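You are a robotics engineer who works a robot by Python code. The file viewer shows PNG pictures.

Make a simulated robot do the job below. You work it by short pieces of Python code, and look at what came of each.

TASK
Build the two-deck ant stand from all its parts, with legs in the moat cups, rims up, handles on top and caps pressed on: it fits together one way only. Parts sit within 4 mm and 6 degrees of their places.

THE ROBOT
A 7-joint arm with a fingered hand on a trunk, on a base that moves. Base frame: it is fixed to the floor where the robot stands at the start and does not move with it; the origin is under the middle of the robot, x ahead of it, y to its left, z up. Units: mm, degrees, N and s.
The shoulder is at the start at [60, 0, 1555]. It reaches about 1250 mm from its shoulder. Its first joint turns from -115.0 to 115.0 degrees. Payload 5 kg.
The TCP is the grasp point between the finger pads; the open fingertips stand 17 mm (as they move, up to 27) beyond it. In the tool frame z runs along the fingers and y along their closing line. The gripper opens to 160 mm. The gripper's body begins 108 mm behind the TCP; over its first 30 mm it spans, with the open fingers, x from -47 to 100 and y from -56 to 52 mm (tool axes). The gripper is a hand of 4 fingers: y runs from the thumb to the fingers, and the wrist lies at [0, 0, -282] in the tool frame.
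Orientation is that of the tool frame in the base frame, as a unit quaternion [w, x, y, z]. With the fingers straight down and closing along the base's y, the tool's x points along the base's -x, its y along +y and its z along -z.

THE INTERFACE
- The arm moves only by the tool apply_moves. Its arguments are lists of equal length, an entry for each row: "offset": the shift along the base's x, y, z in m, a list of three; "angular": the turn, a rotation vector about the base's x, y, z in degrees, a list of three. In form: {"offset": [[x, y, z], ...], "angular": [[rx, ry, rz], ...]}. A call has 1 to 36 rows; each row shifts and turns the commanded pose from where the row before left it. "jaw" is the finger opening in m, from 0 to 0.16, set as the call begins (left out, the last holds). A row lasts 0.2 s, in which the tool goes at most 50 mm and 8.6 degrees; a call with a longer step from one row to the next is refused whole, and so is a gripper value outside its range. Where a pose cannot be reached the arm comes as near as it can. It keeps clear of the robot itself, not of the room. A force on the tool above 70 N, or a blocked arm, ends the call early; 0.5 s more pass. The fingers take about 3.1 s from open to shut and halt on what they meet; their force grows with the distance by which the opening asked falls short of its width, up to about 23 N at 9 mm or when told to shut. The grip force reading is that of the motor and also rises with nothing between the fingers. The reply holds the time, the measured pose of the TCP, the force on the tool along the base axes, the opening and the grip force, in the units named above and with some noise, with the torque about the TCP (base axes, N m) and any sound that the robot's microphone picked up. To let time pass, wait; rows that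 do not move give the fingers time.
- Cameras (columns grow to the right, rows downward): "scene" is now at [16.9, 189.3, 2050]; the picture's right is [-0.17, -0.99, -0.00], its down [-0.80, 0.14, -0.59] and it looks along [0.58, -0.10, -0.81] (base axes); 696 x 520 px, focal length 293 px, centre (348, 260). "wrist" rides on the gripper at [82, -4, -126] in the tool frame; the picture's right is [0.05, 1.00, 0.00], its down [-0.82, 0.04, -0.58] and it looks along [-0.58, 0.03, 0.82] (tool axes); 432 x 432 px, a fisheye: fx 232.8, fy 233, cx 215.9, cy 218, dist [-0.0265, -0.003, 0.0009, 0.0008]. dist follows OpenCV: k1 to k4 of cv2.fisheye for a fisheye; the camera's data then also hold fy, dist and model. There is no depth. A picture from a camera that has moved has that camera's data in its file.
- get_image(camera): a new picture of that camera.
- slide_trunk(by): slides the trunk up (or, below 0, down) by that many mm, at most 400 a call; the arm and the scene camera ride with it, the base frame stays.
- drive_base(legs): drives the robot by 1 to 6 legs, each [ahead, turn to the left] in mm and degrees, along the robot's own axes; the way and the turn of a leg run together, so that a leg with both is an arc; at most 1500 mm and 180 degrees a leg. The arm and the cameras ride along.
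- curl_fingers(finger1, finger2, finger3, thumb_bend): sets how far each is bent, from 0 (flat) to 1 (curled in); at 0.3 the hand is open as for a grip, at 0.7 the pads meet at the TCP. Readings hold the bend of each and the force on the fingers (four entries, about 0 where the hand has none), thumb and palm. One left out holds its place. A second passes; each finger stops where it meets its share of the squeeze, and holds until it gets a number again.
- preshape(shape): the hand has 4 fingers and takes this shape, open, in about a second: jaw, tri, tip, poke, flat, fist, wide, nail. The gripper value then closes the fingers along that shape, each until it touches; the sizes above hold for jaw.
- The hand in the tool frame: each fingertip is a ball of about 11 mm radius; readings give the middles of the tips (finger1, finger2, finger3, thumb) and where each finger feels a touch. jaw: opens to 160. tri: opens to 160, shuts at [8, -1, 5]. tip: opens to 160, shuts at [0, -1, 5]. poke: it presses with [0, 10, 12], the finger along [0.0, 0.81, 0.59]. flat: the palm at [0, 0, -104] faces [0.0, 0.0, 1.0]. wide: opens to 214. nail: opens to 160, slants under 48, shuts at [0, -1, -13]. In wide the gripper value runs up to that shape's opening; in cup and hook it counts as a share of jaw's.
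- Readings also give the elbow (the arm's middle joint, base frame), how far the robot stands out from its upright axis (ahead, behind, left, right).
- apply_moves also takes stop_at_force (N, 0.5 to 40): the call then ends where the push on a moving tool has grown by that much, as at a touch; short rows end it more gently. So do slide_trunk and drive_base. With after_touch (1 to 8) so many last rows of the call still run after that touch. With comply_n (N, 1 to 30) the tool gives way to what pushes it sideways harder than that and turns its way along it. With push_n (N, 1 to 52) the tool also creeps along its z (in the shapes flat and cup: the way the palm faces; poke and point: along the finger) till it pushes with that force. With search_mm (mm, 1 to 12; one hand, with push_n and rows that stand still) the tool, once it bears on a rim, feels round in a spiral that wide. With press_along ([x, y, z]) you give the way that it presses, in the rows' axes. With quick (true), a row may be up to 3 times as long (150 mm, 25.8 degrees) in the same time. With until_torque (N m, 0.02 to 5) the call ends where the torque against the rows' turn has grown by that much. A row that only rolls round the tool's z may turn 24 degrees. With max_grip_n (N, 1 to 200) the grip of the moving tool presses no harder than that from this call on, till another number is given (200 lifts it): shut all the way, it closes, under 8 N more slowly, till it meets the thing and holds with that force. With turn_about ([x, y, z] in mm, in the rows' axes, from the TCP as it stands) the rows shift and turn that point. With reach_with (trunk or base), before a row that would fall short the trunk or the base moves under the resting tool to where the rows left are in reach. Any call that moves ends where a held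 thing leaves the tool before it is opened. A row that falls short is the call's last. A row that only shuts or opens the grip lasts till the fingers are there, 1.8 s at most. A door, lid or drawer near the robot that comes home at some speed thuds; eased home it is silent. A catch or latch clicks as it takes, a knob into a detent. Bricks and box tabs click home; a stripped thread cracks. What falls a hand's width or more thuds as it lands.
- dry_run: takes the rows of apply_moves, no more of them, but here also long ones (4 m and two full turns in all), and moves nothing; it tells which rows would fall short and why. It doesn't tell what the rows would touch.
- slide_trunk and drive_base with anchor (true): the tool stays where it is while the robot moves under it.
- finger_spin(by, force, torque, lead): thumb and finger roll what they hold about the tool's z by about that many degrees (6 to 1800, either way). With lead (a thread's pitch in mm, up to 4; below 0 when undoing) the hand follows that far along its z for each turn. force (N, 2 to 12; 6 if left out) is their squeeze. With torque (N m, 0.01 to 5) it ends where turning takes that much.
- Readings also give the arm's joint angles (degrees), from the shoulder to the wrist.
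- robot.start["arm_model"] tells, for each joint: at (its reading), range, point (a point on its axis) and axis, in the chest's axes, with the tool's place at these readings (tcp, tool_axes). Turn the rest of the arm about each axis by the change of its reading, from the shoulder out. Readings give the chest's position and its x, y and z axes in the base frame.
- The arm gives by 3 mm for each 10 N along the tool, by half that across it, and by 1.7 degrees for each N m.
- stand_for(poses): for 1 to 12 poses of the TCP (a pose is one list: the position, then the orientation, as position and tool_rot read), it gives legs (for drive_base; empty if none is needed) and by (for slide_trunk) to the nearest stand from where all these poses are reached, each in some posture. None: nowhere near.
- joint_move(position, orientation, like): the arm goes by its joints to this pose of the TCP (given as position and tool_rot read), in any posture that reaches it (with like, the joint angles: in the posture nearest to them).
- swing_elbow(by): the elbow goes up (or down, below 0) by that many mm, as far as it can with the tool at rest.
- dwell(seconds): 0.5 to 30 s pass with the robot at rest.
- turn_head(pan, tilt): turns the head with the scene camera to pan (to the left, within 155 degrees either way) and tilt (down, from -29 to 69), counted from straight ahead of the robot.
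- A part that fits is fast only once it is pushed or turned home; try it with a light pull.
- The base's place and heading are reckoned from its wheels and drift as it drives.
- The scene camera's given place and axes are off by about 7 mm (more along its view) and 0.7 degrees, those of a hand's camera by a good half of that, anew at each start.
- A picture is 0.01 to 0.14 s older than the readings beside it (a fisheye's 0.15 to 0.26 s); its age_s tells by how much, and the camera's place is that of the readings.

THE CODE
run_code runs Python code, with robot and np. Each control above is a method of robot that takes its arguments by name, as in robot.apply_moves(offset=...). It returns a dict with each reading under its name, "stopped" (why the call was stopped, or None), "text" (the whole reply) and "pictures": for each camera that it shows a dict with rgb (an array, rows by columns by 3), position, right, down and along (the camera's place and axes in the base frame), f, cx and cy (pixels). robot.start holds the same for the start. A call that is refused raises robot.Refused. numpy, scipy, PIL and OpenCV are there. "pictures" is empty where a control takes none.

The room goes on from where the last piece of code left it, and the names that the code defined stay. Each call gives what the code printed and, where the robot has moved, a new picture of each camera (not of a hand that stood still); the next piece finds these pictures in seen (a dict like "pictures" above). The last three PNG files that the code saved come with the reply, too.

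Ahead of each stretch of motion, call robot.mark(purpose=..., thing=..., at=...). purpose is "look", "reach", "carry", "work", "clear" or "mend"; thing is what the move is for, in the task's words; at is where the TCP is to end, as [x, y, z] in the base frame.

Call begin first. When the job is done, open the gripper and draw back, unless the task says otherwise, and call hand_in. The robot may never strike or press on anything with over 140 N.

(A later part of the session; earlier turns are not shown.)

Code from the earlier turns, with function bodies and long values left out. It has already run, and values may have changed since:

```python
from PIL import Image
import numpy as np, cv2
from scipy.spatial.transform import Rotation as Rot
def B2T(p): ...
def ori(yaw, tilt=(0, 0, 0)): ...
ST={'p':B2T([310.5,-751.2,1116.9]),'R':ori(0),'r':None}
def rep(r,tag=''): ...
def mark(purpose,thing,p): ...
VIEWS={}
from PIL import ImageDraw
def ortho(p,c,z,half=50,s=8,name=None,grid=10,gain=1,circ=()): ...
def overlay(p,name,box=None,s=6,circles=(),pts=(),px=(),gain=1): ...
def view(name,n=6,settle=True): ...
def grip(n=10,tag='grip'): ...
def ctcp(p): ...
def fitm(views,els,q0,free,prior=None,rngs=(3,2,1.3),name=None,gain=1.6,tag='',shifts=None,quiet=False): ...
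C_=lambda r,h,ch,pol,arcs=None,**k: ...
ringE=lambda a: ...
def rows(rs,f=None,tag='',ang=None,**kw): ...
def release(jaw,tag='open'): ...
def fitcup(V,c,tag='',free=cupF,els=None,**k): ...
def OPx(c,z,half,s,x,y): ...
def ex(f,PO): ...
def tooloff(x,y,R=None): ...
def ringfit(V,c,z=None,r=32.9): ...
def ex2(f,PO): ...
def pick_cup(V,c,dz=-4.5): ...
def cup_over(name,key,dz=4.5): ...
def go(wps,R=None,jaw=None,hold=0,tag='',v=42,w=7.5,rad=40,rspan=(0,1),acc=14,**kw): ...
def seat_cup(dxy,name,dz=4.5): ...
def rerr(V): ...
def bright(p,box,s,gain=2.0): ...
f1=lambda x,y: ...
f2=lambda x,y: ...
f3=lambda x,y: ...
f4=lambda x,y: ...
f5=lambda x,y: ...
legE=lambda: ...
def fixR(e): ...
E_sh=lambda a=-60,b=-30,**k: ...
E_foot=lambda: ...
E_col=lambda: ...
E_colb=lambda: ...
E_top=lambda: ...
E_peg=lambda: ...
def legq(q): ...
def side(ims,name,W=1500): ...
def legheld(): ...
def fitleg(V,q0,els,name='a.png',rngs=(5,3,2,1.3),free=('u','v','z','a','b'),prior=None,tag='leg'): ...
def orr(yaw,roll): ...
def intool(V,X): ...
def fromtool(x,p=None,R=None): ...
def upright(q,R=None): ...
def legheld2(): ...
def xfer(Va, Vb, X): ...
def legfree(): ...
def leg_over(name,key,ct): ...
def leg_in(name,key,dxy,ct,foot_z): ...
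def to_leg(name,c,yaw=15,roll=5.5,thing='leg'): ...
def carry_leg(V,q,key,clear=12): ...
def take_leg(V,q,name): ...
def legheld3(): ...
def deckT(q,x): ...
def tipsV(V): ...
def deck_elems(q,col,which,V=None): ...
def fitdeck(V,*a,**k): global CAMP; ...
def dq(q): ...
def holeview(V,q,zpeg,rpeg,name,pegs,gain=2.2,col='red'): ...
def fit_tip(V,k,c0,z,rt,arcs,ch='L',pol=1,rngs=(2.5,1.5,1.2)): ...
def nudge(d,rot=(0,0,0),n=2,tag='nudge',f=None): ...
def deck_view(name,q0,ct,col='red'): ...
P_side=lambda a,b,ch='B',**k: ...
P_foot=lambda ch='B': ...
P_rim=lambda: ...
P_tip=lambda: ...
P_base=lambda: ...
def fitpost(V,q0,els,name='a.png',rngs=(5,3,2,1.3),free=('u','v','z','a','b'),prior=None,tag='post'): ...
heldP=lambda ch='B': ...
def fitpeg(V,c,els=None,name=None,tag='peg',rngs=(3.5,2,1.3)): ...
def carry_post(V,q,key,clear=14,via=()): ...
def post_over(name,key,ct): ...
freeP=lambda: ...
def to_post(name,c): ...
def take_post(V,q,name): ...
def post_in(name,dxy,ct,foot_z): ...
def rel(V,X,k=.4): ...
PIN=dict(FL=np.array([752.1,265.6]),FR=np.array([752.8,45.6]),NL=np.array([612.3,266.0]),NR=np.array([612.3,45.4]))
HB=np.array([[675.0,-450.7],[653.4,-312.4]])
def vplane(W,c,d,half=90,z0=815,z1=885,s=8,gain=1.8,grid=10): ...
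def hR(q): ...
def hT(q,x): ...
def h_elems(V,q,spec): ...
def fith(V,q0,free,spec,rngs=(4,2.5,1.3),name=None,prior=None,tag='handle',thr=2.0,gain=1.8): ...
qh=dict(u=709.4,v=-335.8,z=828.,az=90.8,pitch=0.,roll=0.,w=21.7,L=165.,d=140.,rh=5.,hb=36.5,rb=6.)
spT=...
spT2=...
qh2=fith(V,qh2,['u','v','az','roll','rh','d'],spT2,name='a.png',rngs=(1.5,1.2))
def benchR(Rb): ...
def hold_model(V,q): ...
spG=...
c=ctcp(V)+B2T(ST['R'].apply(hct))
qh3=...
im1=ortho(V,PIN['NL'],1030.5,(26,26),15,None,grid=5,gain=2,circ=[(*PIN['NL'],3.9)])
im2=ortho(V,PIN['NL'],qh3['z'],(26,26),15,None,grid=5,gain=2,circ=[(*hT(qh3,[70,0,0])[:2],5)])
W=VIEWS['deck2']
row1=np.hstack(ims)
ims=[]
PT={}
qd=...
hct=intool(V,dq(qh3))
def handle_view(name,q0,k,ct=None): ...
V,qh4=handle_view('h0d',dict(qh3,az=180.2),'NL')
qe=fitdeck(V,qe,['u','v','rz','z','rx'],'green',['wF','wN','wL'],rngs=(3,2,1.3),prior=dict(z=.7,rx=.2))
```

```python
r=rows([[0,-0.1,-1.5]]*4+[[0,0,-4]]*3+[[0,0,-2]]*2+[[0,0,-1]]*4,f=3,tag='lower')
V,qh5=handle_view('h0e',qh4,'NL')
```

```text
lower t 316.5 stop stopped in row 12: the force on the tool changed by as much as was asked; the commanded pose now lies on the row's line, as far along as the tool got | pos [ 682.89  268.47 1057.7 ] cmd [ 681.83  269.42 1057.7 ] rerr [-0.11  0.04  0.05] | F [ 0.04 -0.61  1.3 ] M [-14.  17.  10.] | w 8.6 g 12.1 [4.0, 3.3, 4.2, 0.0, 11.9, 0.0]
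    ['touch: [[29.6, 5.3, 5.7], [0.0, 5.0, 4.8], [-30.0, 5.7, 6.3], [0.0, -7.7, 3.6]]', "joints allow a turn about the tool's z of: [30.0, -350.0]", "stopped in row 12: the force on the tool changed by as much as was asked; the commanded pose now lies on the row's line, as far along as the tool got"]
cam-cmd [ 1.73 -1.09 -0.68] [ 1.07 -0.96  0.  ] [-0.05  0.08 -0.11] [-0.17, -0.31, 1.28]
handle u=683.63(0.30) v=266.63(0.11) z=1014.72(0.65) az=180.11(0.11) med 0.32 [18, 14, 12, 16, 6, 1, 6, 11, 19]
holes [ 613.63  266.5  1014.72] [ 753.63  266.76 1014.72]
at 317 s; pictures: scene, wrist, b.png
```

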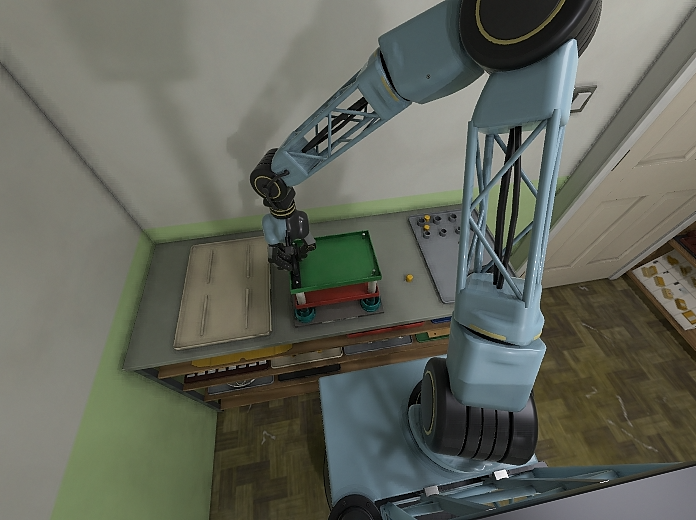

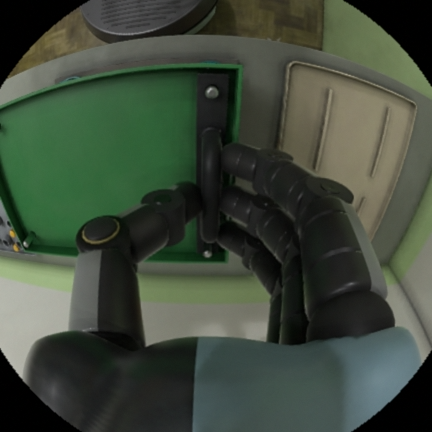

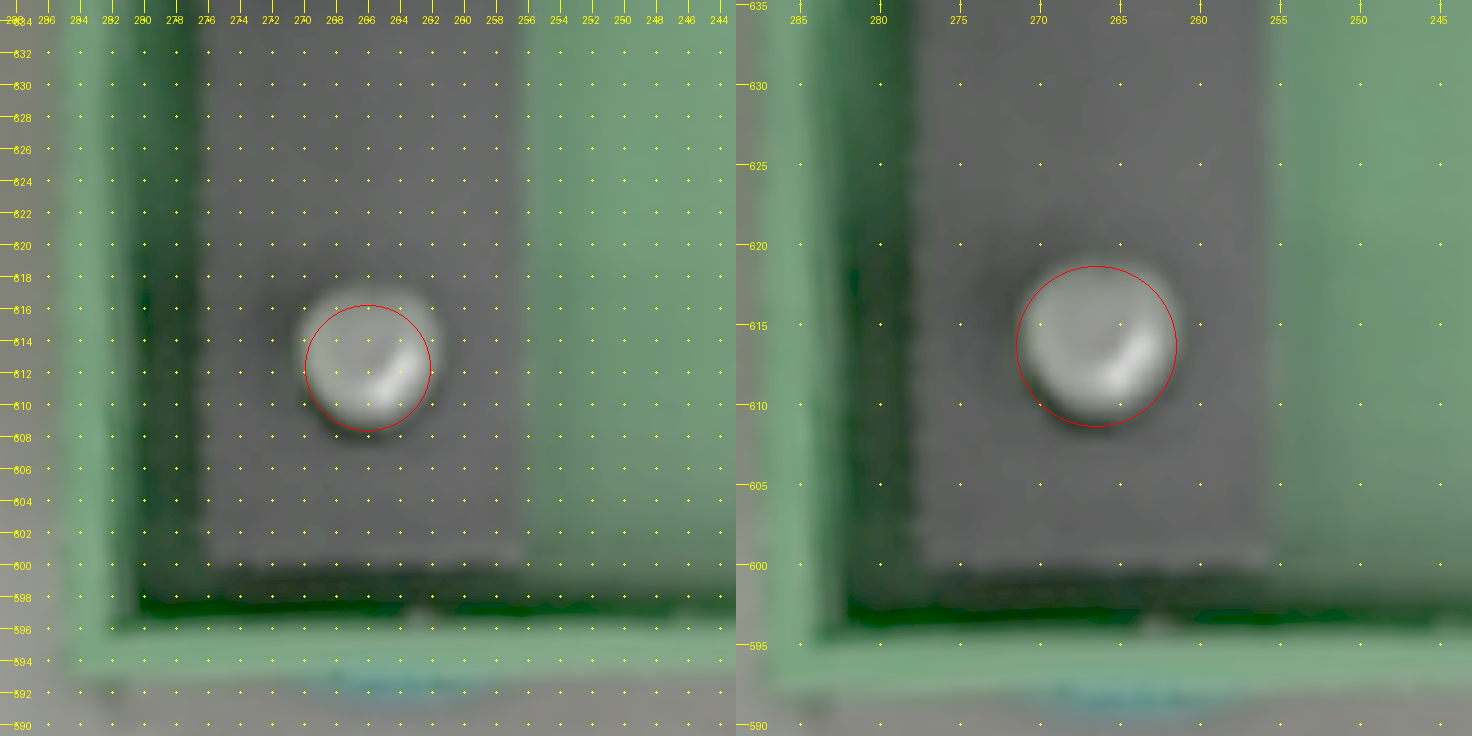

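```python
mark('clear','handle',ST['p']+[0,0,50])
release(28)
cB=HB.mean(0); Rn=ori(-81.1)
gB=np.r_[cB,869.5]-tooloff(0,-1,Rn)+[0,1,0]; hov=gB+[0,0,38]
mark('reach','handle',gB)
r=go([ST['p']+[0,0,55],[670,-140,1095],hov+[0,0,60],hov],Rn,rad=45,rspan=(0.08,0.92),tag='to handle')
V=view('h1a'); print(ctcp(V)-ST['p'],V['tcp']-ST['p'],rerr(V),V['r']['fingertips'],V['r']['width'])
qb1=fith(V,dict(qh,u=cB[0],v=cB[1],az=98.9,z=828.3),['u','v','az','roll'],spT,name='a.png',rngs=(4,2.5,1.5,1.2))
print(intool(V,hT(qb1,[0,0,36.5])))
```

```text
open t 318.6 stop None | pos [ 682.87  268.56 1057.4 ] cmd [ 681.83  269.42 1057.7 ] rerr [-0.11  0.05 -0.07] | F [-0.43  0.11  1.  ] M [  4. -20. -30.] | w 27.2 g 0.0 [0.1, 0.0, 0.1, 0.0, 0.1, 0.1]
    ['mean force: [-0.07, -0.22, 0.56]', "joints allow a turn about the tool's z of: [30.0, -350.0]"]
to handle t 323.4 stop None | pos [ 663.29 -383.68  907.3 ] cmd [ 665.19 -380.4   907.5 ] rerr [0.06 0.09 0.01] | F [-0.85  0.12  0.3 ] M [ -5. -22.  10.] | w 27.5 g 0.1 [0.0, 0.1, 0.0, 0.0, 0.0, 0.0]
    ["joints allow a turn about the tool's z of: [20.0, -360.0]"]
[-0.56 -2.67 -0.13] [-1.71 -3.24  0.  ] [ 0.01  0.06 -0.02] [[30.2, 24.0, 6.2], [0.1, 24.4, 7.0], [-30.5, 24.9, 6.0], [-0.5, -27.2, 4.2]] 27.5
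handle u=663.77(0.06) v=-380.95(0.15) az=98.81(0.08) roll=-0.28(0.23) med 0.19 [81, 81, 17, 17, 21, 20]
[ 2.22 -0.7  42.57]
at 324 s; pictures: scene, wrist, a.png
```

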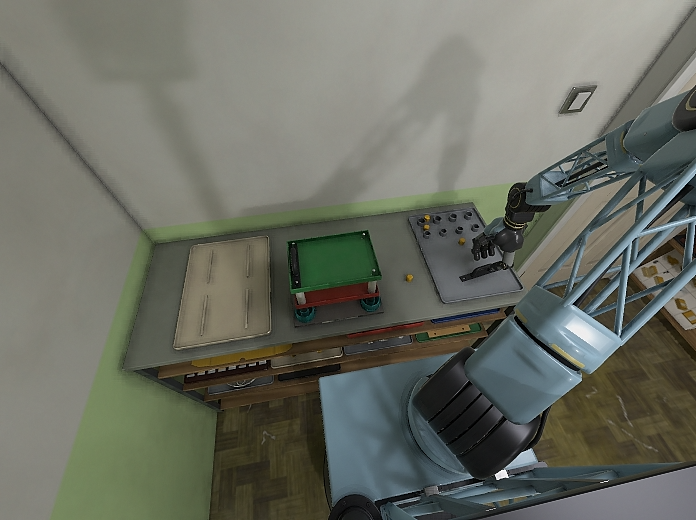

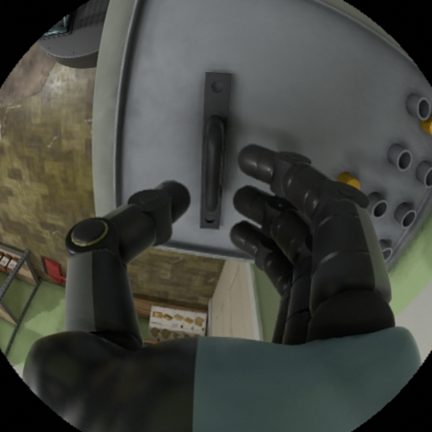

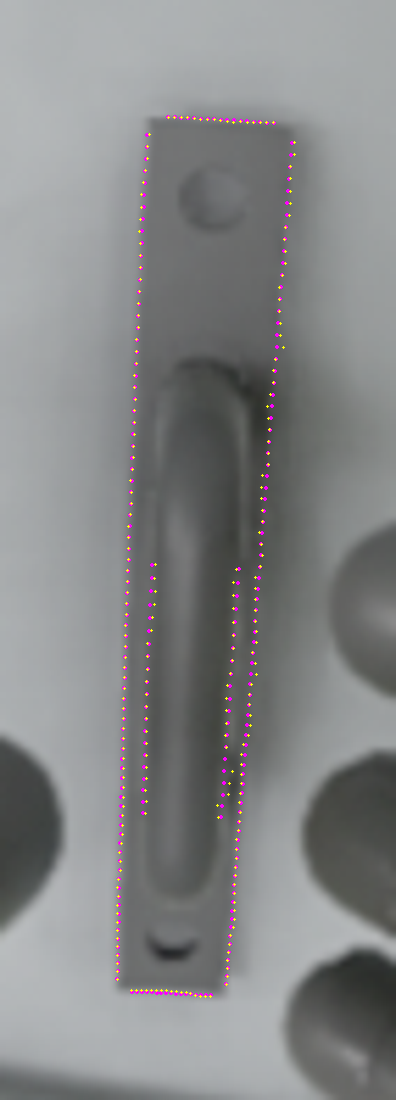

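```python
r=rows([[0,0.9,-8],[0,0.9,-8]]+[[0,0,-5.2]]*3+[[0,0,-3]]*2,f=3,tag='down')
if not r['stopped']:
    grip(12)
V=view('h1b'); print(ctcp(V)-ST['p'],V['tcp']-ST['p'],rerr(V),V['r']['mean force'])
c=ctcp(V)+B2T(ST['R'].apply([0.6,-2.5,40.7]))
qb2=fith(V,dict(qh,u=c[0],v=c[1],z=828.5,az=100),['u','v','az','roll'],spT2,name='a.png',rngs=(3,2,1.2))
print(intool(V,hT(qb2,[0,0,36.5])),intool(V,dq(qb2)),hct)
```

```text
down t 325.9 stop None | pos [ 664.95 -381.97  868.9 ] cmd [ 665.19 -378.6   869.9 ] rerr [0.13 0.19 0.01] | F [ 0.2   0.46 -0.6 ] M [-4. 20.  0.] | w 27.5 g 0.0 [0.0, 0.0, 0.0, 0.0, 0.0, 0.0]
    ["joints allow a turn about the tool's z of: [20.0, -360.0]"]
grip t 327.2 stop None | pos [ 664.93 -381.88  869.4 ] cmd [ 665.19 -378.6   869.9 ] rerr [0.13 0.19 0.01] | F [0.38 0.6  1.  ] M [ 46. -20. -10.] | w 6.9 g 12.1 [1.9, 3.1, 2.0, 0.0, 6.9, 0.1]
    ['mean force: [0.05, 0.13, 0.51]', 'touch: [[29.9, 5.8, 6.0], [-0.8, 5.5, 5.0], [-30.2, 6.7, 6.7], [-0.4, -6.5, 3.9]]', "joints allow a turn about the tool's z of: [20.0, -360.0]"]
    tips [[29.3, 14.5, 6.0], [-0.1, 13.8, 7.2], [-29.5, 14.7, 7.0], [0.4, -16.0, 5.3]]
[ 1.35 -3.19 -1.55] [-0.18 -3.16 -0.5 ] [0.03 0.03 0.02] [0.04, -0.11, -0.01]
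handle u=664.40(0.09) v=-381.34(0.12) az=98.47(0.08) roll=2.88(0.24) med 0.32 [18, 26, 9, 13, 17, 17, 30, 15, 8]
[ 0.75 -0.21  3.39] [ 0.77 -2.04 39.85] [ 0.61 -2.96 40.89]
at 328 s; pictures: scene, wrist, a.png
```

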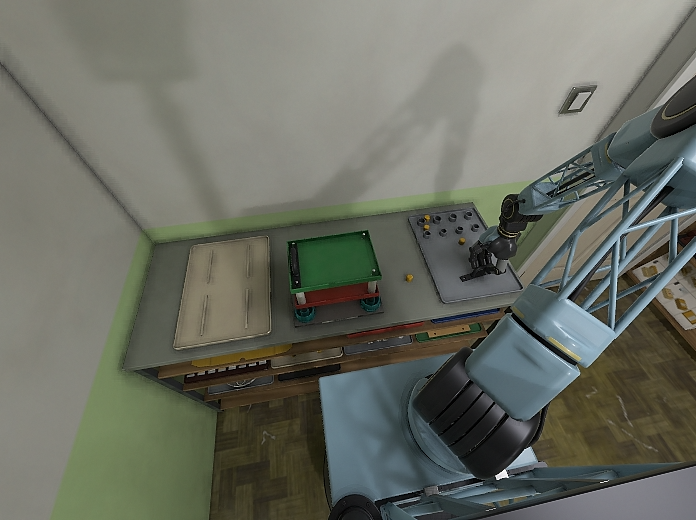

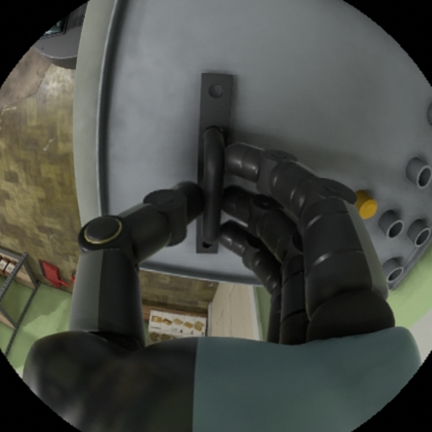

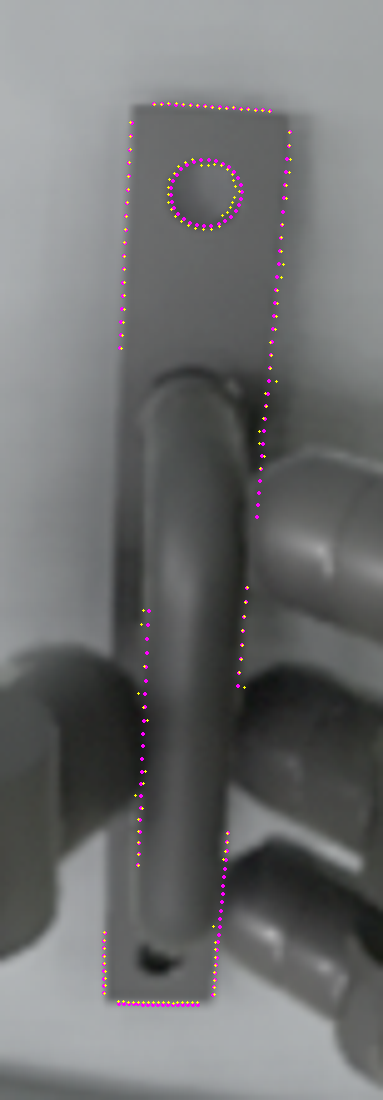

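```python
hct=intool(V,dq(qb2))+[0,-0.2,0.7]
Rt=Rot.from_euler('ZYX',[180.45,0,0],degrees=True)
Rn=benchR(Rt*hR(qb2).inv())*ST['R']
cR=(PIN['FR']+PIN['NR'])/2
tgt=np.r_[cR+[-0.6,1.8],1039.5]-B2T(Rn.apply(hct)); print(hct,tgt,B2T(np.degrees((Rn*ori(0).inv()).as_rotvec())))
mark('carry','handle',tgt-[0,0,24])
go([ST['p']+[0,0,70],[675,-190,tgt[2]+45],tgt+[0,0,45],tgt],Rn,rad=45,v=40,acc=10,rspan=(0.07,0.8),tag='carry')
spG=[('side',1,46,80,'grn',1),('side',-1,46,80,'grn',1),('side',1,-60,-34,'grn',1),('side',1,14,44,'grn',1),('side',1,-82,-72,'L',1),('side',-1,-82,-72,'L',1),('end',1,'grn',1),('end',-1,'L',1),('hole',1,0,348,'grn',-1)]
V,qb3=handle_view('h1c',dict(qb2,az=180.4,roll=0),'NR')
qe=fitdeck(V,qe,['u','v','rz','z','rx'],'green',['wF','wN','wR'],rngs=(3,2,1.3),prior=dict(z=.7,rx=.2))
print([deckT(qe,[s*70,-110.3,0])[0] for s in (-1,1)])
fith(V,qb3,['u','v','z','az'],spG,rngs=(1.2,),prior=dict(z=1.0),name='a.png');
```

```text
[ 0.77 -2.24 40.55] [ 682.7    47.52 1080.11] [2.88 0.   0.88]
carry t 332.0 stop None | pos [ 682.44   46.14 1078.6 ] cmd [ 682.7    47.52 1080.11] rerr [-0.02  0.2   0.09] | F [-0.57 -0.64 -0.6 ] M [20.  4. 10.] | w 7.4 g 12.2 [4.2, 4.6, 4.1, 0.0, 13.0, 0.1]
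    ['touch: [[29.8, 6.2, 6.1], [-0.3, 5.6, 5.1], [-29.9, 5.6, 5.5], [-0.6, -6.6, 4.4]]', "joints allow a turn about the tool's z of: [60.0, -330.0]"]
cam-cmd [ 0.25 -2.21 -0.97] [-0.44 -1.52 -1.11] [-0.07  0.04  0.03] [-0.12, -0.21, -0.67]
handle u=682.15(0.16) v=44.21(0.16) z=1038.50(0.28) az=180.60(0.14) med 0.18 [3, 18, 1, 9, 5, 5, 1, 17, 21]
holes [ 612.15   43.48 1038.5 ] [ 752.15   44.94 1038.5 ]
deck u=682.26(0.16) v=157.23(0.27) rz=0.40(0.11) z=1009.24(0.64) rx=0.06(0.19) med 0.13 [2, 21, 11]
[array([ 613.04,   46.44, 1009.32]), array([ 753.04,   47.43, 1008.95])]
handle u=682.17(0.18) v=44.18(0.15) z=1038.48(0.29) az=180.60(0.13) med 0.22 [3, 18, 1, 9, 5, 5, 0, 17, 21]
at 332 s; pictures: scene, wrist, b.png, a.png
```

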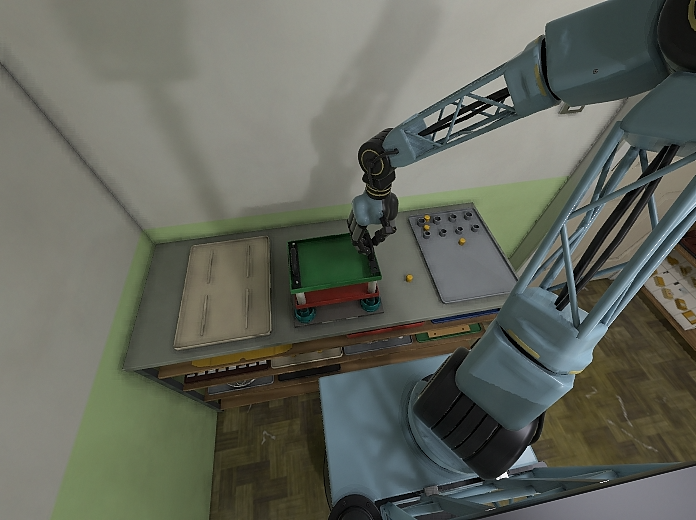

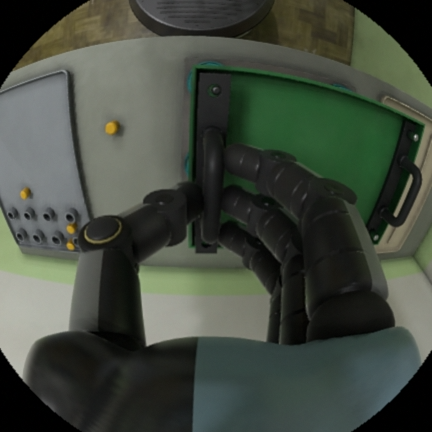

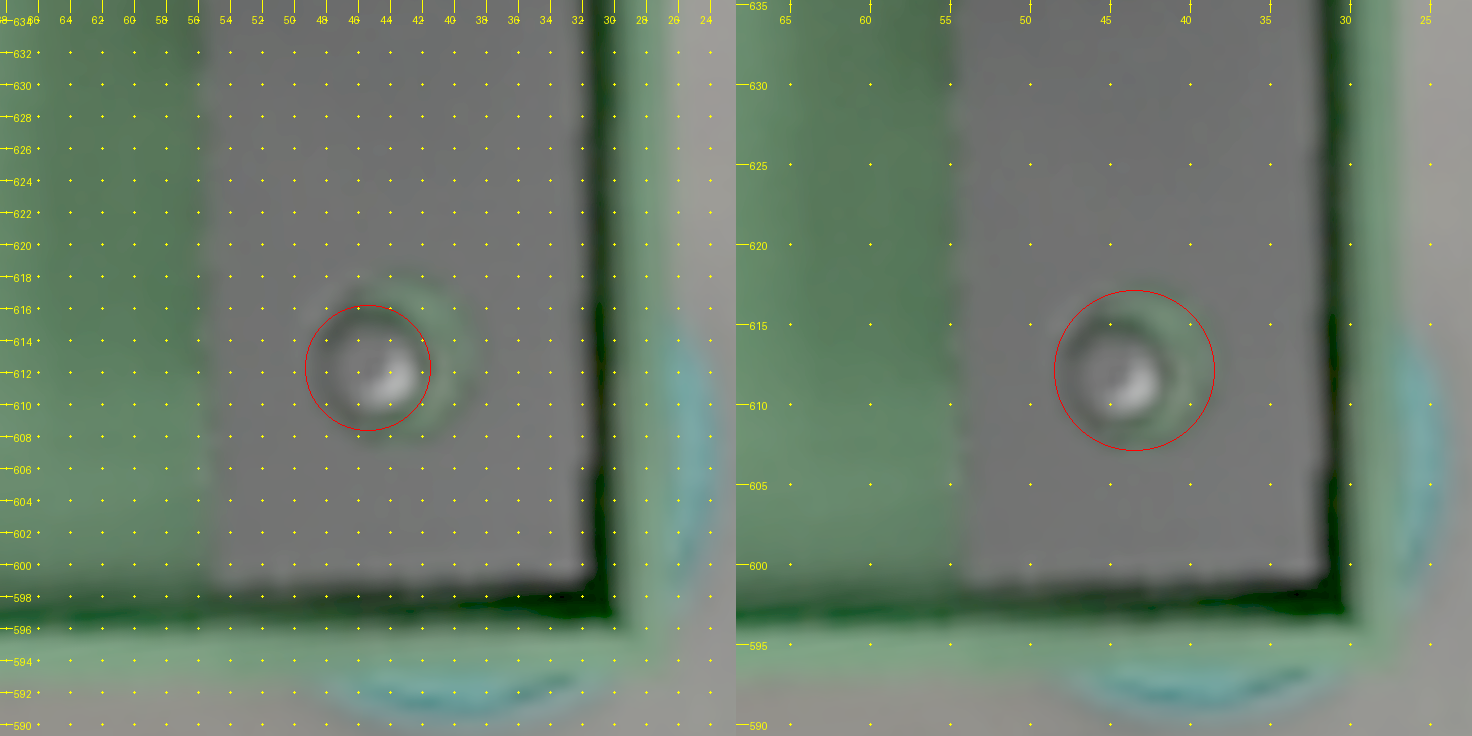

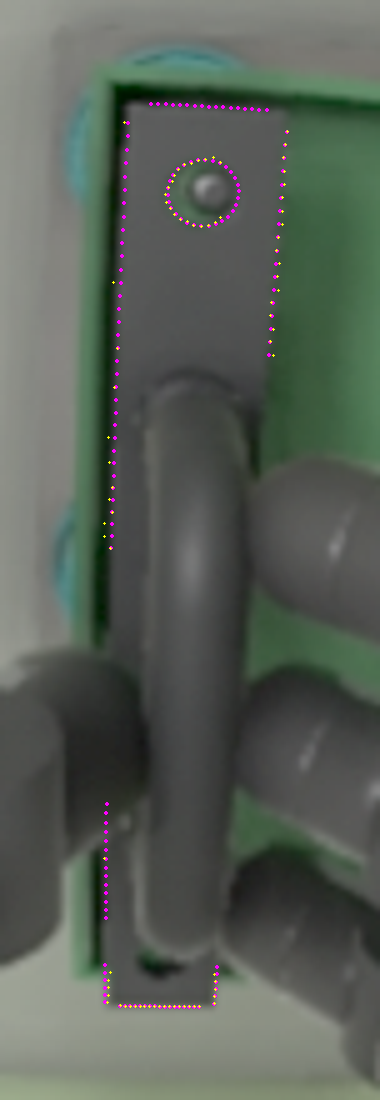

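```python
hct=intool(V,dq(qb3))
nudge([0.1,1.6,-1.5],rot=(0,0,-0.25))
spG=[('side',1,20,80,'L',-1),('side',-1,46,80,'grn',1),('side',1,-82,-72,'L',1),('side',-1,-82,-72,'L',1),('end',1,'L',-1),('end',-1,'L',1),('hole',1,0,348,'grn',-1)]
V,qb4=handle_view('h1d',dict(qb3,az=180.35),'NR')
qe=fitdeck(V,qe,['u','v','rz','z','rx'],'green',['wF','wN','wR'],rngs=(3,2,1.3),prior=dict(z=.7,rx=.2))
print([deckT(qe,[s*70,-110.3,0])[0] for s in (-1,1)])
```

```text
nudge t 333.1 stop None | pos [ 681.7    46.69 1078.1 ] cmd [ 682.8    49.12 1078.61] rerr [-0.    0.09  0.09] | F [-0.76  0.65 -0.7 ] M [-12.   8. -10.] | w 7.4 g 11.8 [4.2, 4.6, 4.2, 0.1, 12.9, 0.0]
    ['touch: [[30.0, 5.7, 6.2], [0.4, 5.9, 4.6], [-29.3, 6.1, 6.4], [0.1, -7.2, 3.9]]', "joints allow a turn about the tool's z of: [60.0, -340.0]"]
cam-cmd [ 0.81 -2.01 -1.27] [-1.18 -2.55 -0.51] [-0.04 -0.02  0.27] [0.3, -0.12, -0.46]
handle u=682.83(0.10) v=45.99(0.16) z=1036.79(0.23) az=180.87(0.16) med 0.17 [31, 18, 5, 4, 17, 17, 28]
holes [ 612.84   44.92 1036.79] [ 752.82   47.06 1036.79]
deck u=682.74(0.16) v=157.59(0.23) rz=0.40(0.10) z=1009.13(0.61) rx=0.05(0.19) med 0.17 [3, 21, 14]
[array([ 613.51,   46.81, 1009.23]), array([ 753.51,   47.78, 1008.86])]
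at 334 s; pictures: scene, wrist, b.png
```

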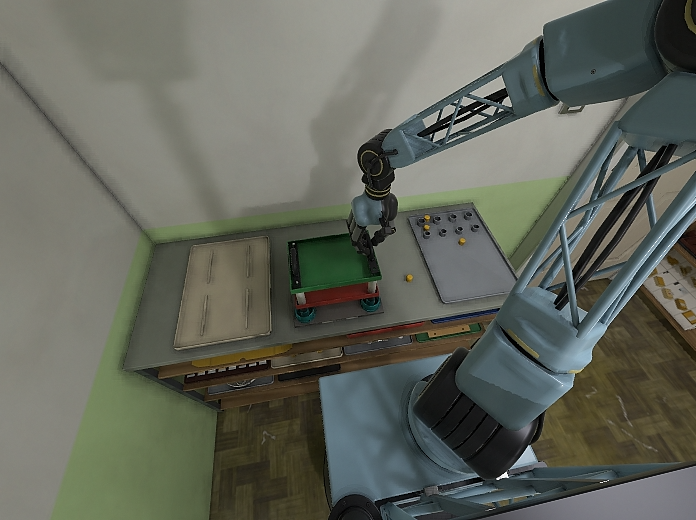

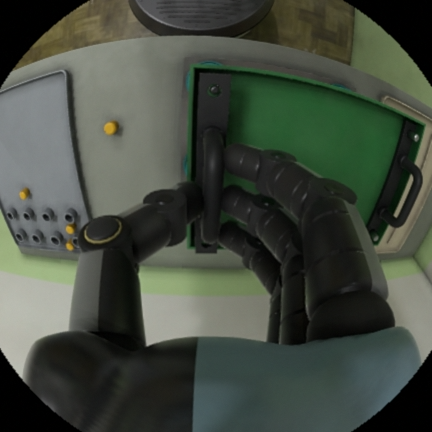

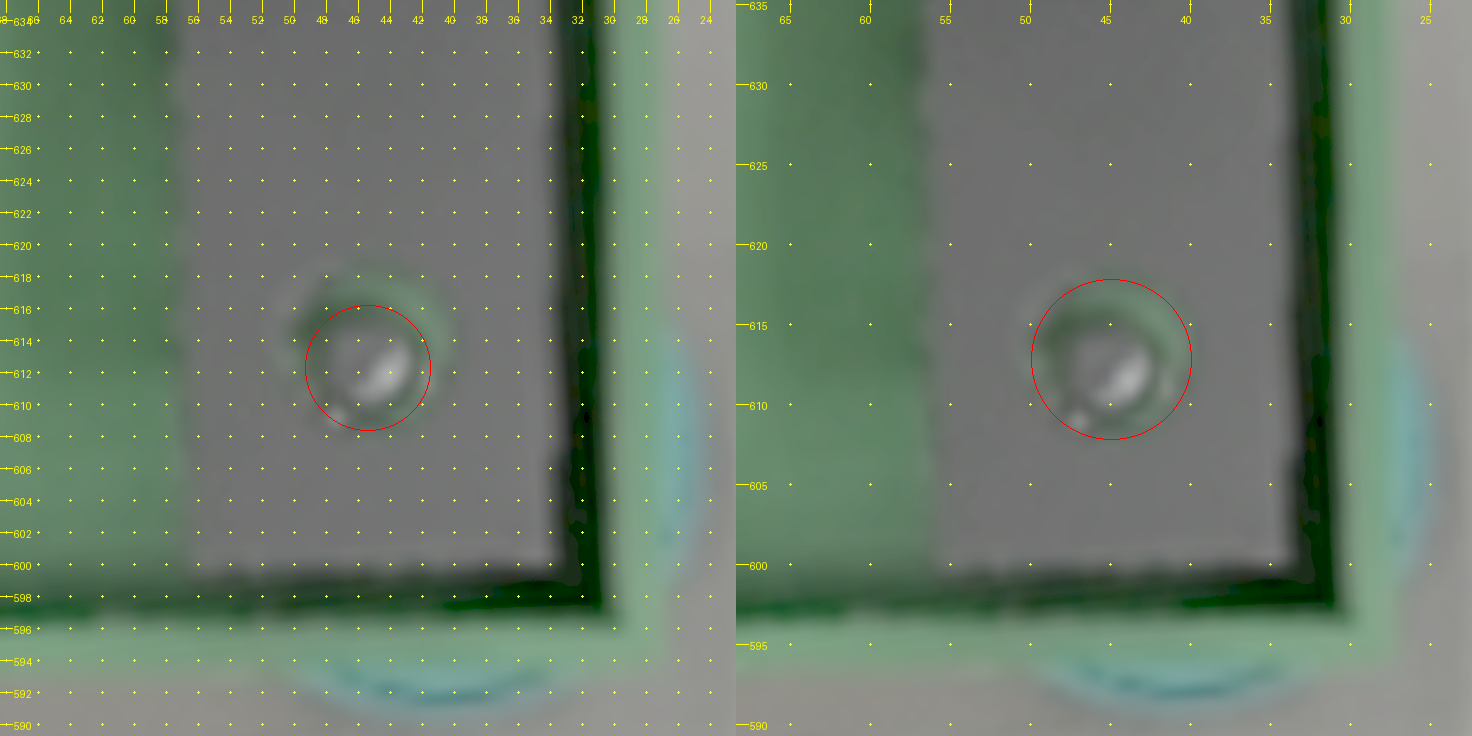

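```python
rs=[[-0.4,-0.1,-1.0]]+[[0,0,-1.5]]*3+[[0,0,-4]]*3+[[0,0,-2]]*1+[[0,0,-1]]*5
r=rows(rs,ang=[[0,0,-0.3]]+[[0,0,0]]*(len(rs)-1),f=3,tag='lower'); fixR([0,0,-0.3])
V,qb5=handle_view('h1e',dict(qb4,az=180.5),'NR')
```

```text
lower t 336.8 stop stopped in row 13: the force on the tool changed by as much as was asked; the commanded pose now lies on the row's line, as far along as the tool got | pos [ 682.79   46.84 1056.1 ] cmd [ 682.4    49.02 1056.1 ] rerr [-0.    0.1  -0.12] | F [0.3  0.48 0.4 ] M [17. 14. 20.] | w 7.3 g 12.6 [4.3, 5.1, 4.3, 0.1, 13.6, 0.0]
    ['touch: [[30.5, 6.0, 5.9], [0.7, 5.9, 5.0], [-30.5, 6.2, 5.6], [0.4, -7.1, 2.9]]', "joints allow a turn about the tool's z of: [60.0, -330.0]", "stopped in row 13: the force on the tool changed by as much as was asked; the commanded pose now lies on the row's line, as far along as the tool got"]
cam-cmd [ 0.19 -2.3  -0.05] [ 0.29 -2.2   0.1 ] [ 0.04 -0.09  0.09] [-0.15, -0.41, 0.69]
handle u=682.17(0.12) v=45.72(0.32) z=1014.91(0.71) az=179.91(0.34) med 0.26 [31, 18, 0, 0, 17, 12, 15]
holes [ 612.17   45.83 1014.91] [ 752.17   45.61 1014.91]
at 337 s; pictures: scene, wrist, b.png
```

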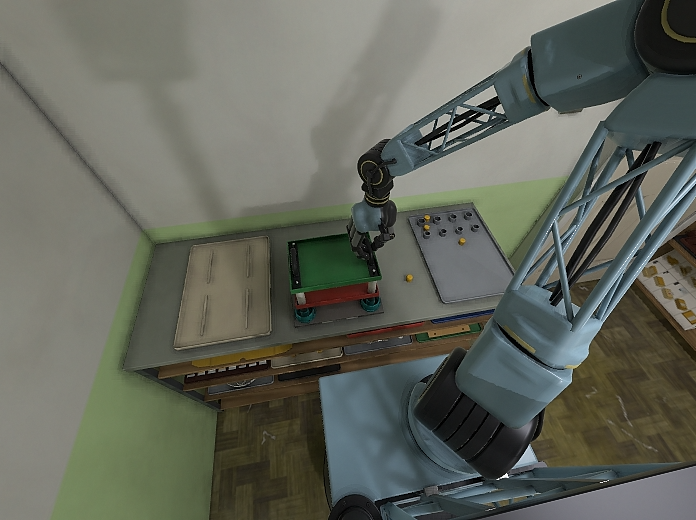

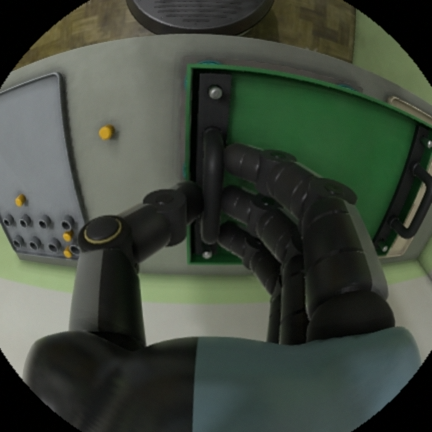

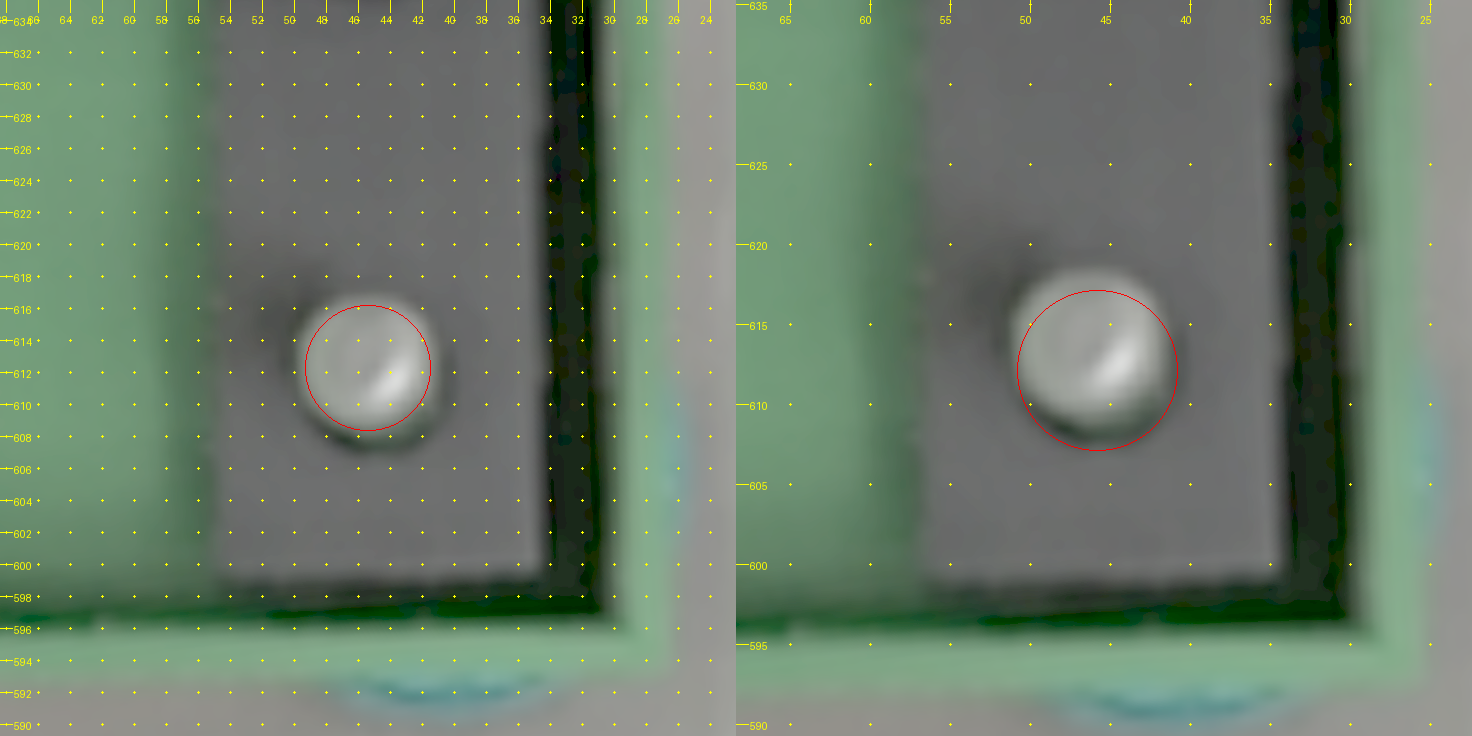

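```python
for n in ['p0b','p0c','p1b','p1c','p1d','p2b','p2c','p3b','p3c','p3d','l3b','l3d']:
    W=VIEWS[n]; Rb=W['cmd'][1]; M=np.array([B2T(Rb.apply(e)) for e in np.eye(3)])
    print(n,'yaw %.1f'%np.degrees(np.arctan2(-M[1][0],M[1][1])),'roll %.2f'%np.degrees(np.arcsin(M[1][2])),'pitch %.2f'%np.degrees(np.arcsin(M[0][2])),W['r']['width'],W['r']['fingertips'][1],W['r']['fingertips'][3])
ims=[]
for n in ['p1a','p1b','p0a','p2b','h0b','l1b']:
    W=VIEWS[n]; im=ortho(W,(945,-275),842,(55,60),5.4,None,gain=1.5); ImageDraw.Draw(im).text((300,30),n+str(np.round(B2T(W['position']))),fill='red'); ims.append(np.array(im))
Image.fromarray(np.vstack([np.hstack(ims[:3]),np.hstack(ims[3:])])).save('a.png')
```

```text
p0b yaw 25.0 roll 4.50 pitch 0.00 21.9 [-0.1, 18.8, 6.1] [0.4, -22.5, 2.3]
p0c yaw 25.0 roll 4.50 pitch 0.00 21.9 [-0.1, 18.8, 6.1] [0.4, -22.5, 2.3]
p1b yaw 25.0 roll 4.50 pitch 0.00 19.3 [-0.1, 20.2, 6.1] [-0.2, -21.1, 3.9]
p1c yaw 25.0 roll 4.50 pitch 0.00 19.4 [-0.1, 20.2, 6.1] [-0.2, -21.1, 3.9]
p1d yaw 25.0 roll 4.50 pitch 0.00 19.5 [-0.1, 20.2, 6.1] [-0.2, -21.1, 3.9]
p2b yaw 25.0 roll 4.50 pitch 0.00 19.5 [-0.3, 19.2, 5.9] [0.2, -22.0, 3.9]
p2c yaw 25.0 roll 4.50 pitch 0.00 19.4 [-0.3, 19.2, 5.9] [0.2, -22.0, 3.9]
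p3b yaw 25.0 roll 4.50 pitch 0.00 19.7 [-0.2, 19.5, 5.8] [0.4, -21.9, 4.4]
p3c yaw 25.0 roll 4.50 pitch 0.00 19.6 [-0.2, 19.5, 5.8] [0.4, -21.9, 4.4]
p3d yaw 25.0 roll 4.50 pitch 0.00 19.5 [-0.2, 19.5, 5.8] [0.4, -21.9, 4.4]
l3b yaw 15.0 roll 5.50 pitch 0.00 9.8 [-0.3, 14.4, 5.3] [-0.5, -17.8, 4.1]
l3d yaw 15.0 roll 5.50 pitch 0.00 9.8 [-0.3, 14.4, 5.3] [0.3, -17.3, 3.7]
at 337 s; pictures: a.png
```

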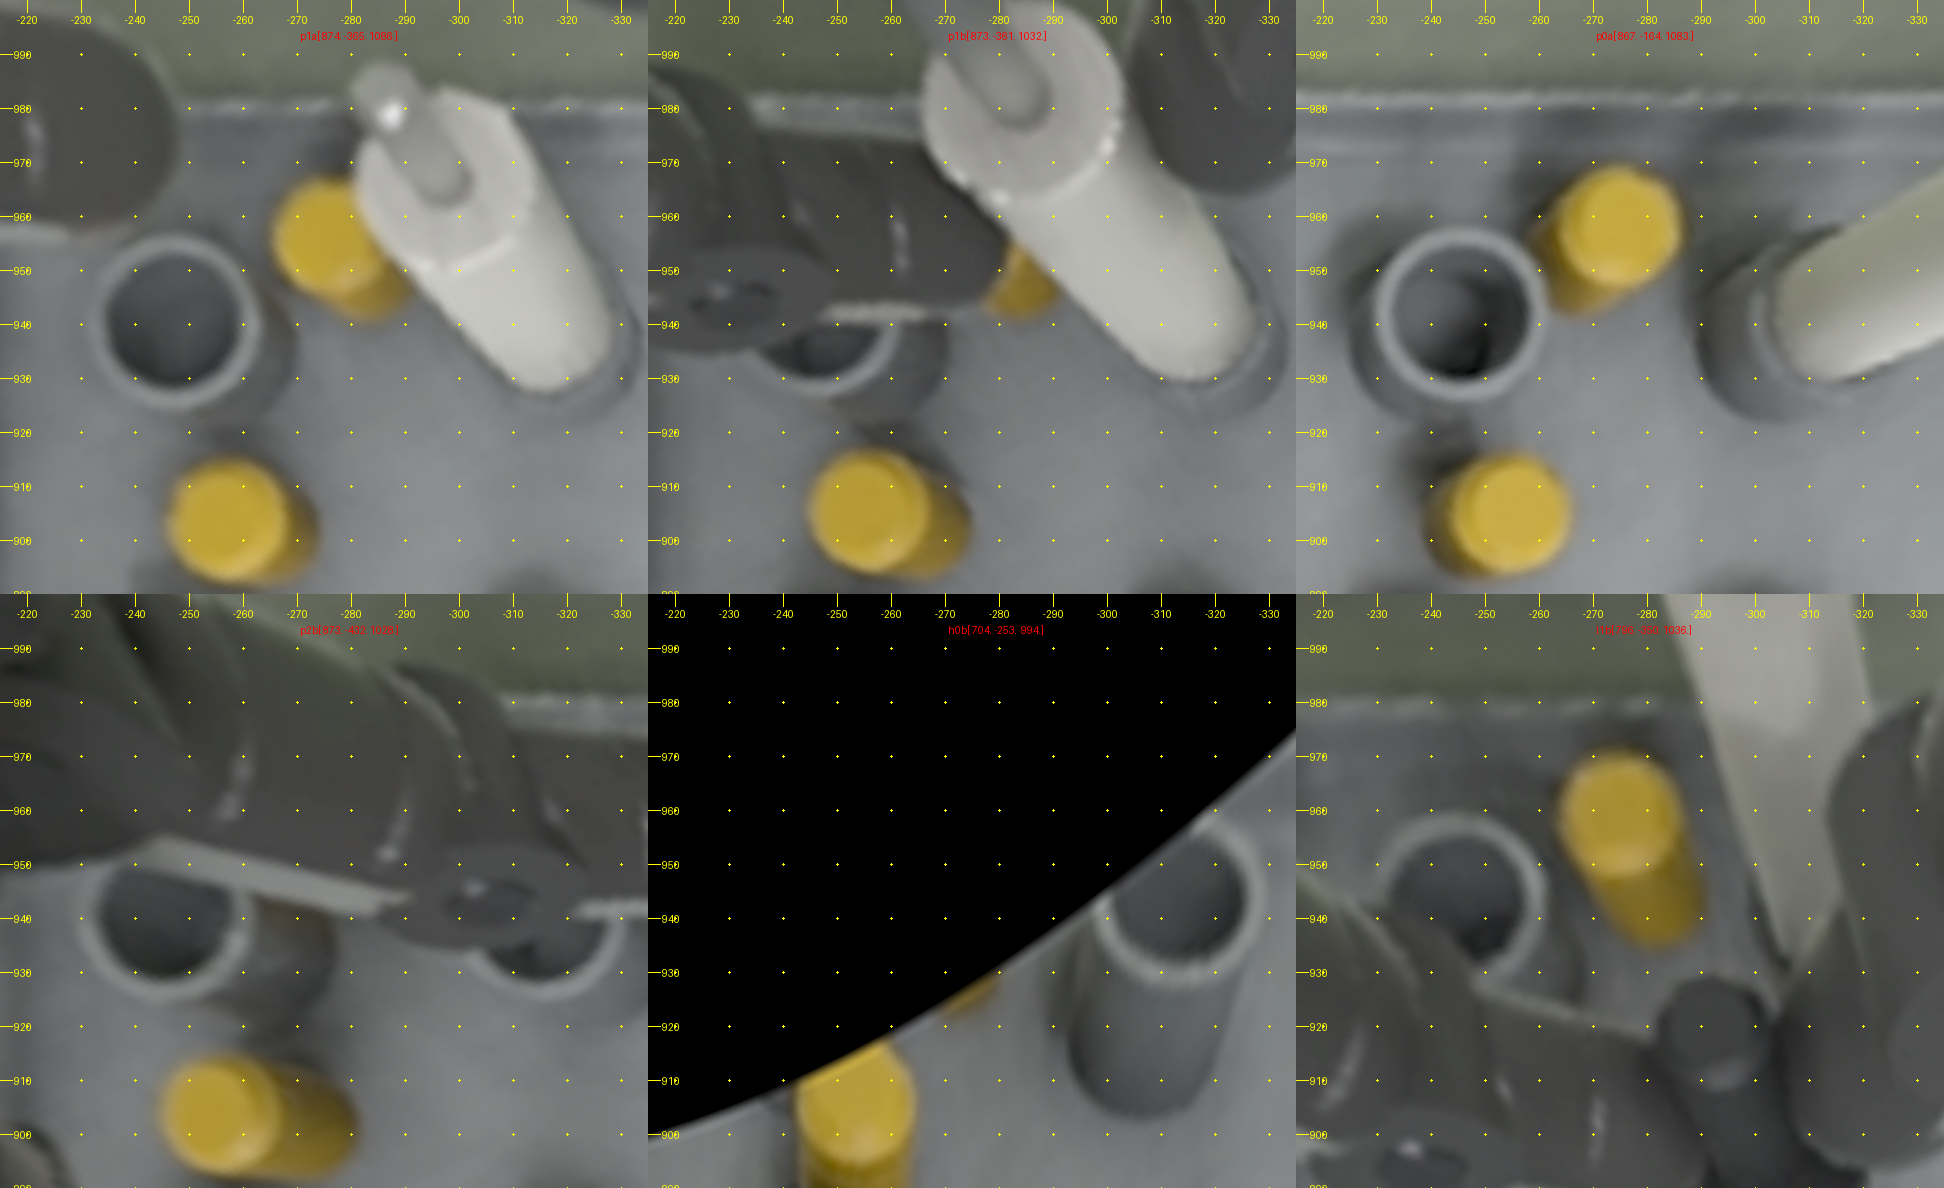

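```python
mark('clear','handle',ST['p']+[0,0,50])
release(28)
go([ST['p']+[0,0,48]],v=30,acc=12,tag='rise')
V=view('hand2'); 
overlay(V,'b.png',(0,0,432,432),3,circles=[((*PIN[k],1030.5),3.9) for k in PIN],gain=1.5)
ST['r']=robot.preshape(shape='tip'); rep(ST['r'],'tip')
CAP=[np.array([687.0,-116.3,819.5]),np.array([812.9,-371.0,823.5]),np.array([903.7,-255.2,823.5]),np.array([956.5,-275.3,823.5])]
PINCH=np.array([0,-1.4,5.2])
def cap_tcp(c,R,h=15.0): return np.array(c)+[0,0,h]-B2T(R.apply(PINCH))
Rn=orr(50,4.5); g0=cap_tcp(CAP[0],Rn); hov=g0+[0,0,42]
mark('reach','cap',g0)
r=go([[686,-122,1095],hov+[0,0,50],hov],Rn,jaw=36,rad=45,v=30,rspan=(0,0.42),tag='to cap')
V=view('k0a'); print(ctcp(V)-ST['p'],V['tcp']-ST['p'],rerr(V),V['r']['fingertips'],V['r']['width'])
overlay(V,'a.png',circles=[((*CAP[0][:2],839.5),11),(CAP[0],11)],gain=1.3)
```

```text
open t 338.7 stop None | pos [ 682.69   46.81 1055.9 ] cmd [ 682.4    49.02 1056.1 ] rerr [-0.    0.1   0.18] | F [-0.08 -0.12 -0.3 ] M [ -8. -12.   0.] | w 27.1 g 0.0 [0.1, 0.0, 0.1, 0.0, 0.1, 0.0]
    ['mean force: [-0.06, -0.13, 0.36]', "joints allow a turn about the tool's z of: [60.0, -330.0]"]
rise t 340.0 stop None | pos [ 682.63   47.11 1103.6 ] cmd [ 682.4    49.02 1104.1 ] rerr [-0.    0.1   0.18] | F [-0.65  0.16 -0.3 ] M [ 16. -27. -20.] | w 27.1 g 0.0 [0.0, 0.0, 0.0, 0.1, 0.1, 0.0]
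    ["joints allow a turn about the tool's z of: [60.0, -340.0]"]
tip t 341.4 stop None | pos [ 682.73   47.13 1103.3 ] cmd [ 682.4    49.02 1104.1 ] rerr [-0.    0.1   0.18] | F [ 0.14  0.75 -0.1 ] M [-17. -14. -10.] | w 160.0 g 0.1 [0.0, 0.0, 0.0, 0.1, 0.0, 0.0]
to cap t 345.5 stop None | pos [ 684.41 -117.8   879.6 ] cmd [ 686.24 -115.67  881.79] rerr [-0.05  0.04 -0.07] | F [-0.39  0.83  0.2 ] M [  4. -20.  10.] | w 36.7 g 0.0 [0.1, 0.1, 0.0, 0.0, 0.0, 0.1]
    ["joints allow a turn about the tool's z of: [130.0, -260.0]"]
[-1.97 -2.66 -2.48] [-1.74 -2.11 -1.89] [-0.1  -0.14 -0.  ] [[29.5, 123.2, -12.7], [0.0, 27.7, 6.1], [-29.6, 124.9, -15.1], [-0.4, -30.9, 4.0]] 36.7
at 346 s; pictures: scene, wrist, b.png, a.png
```

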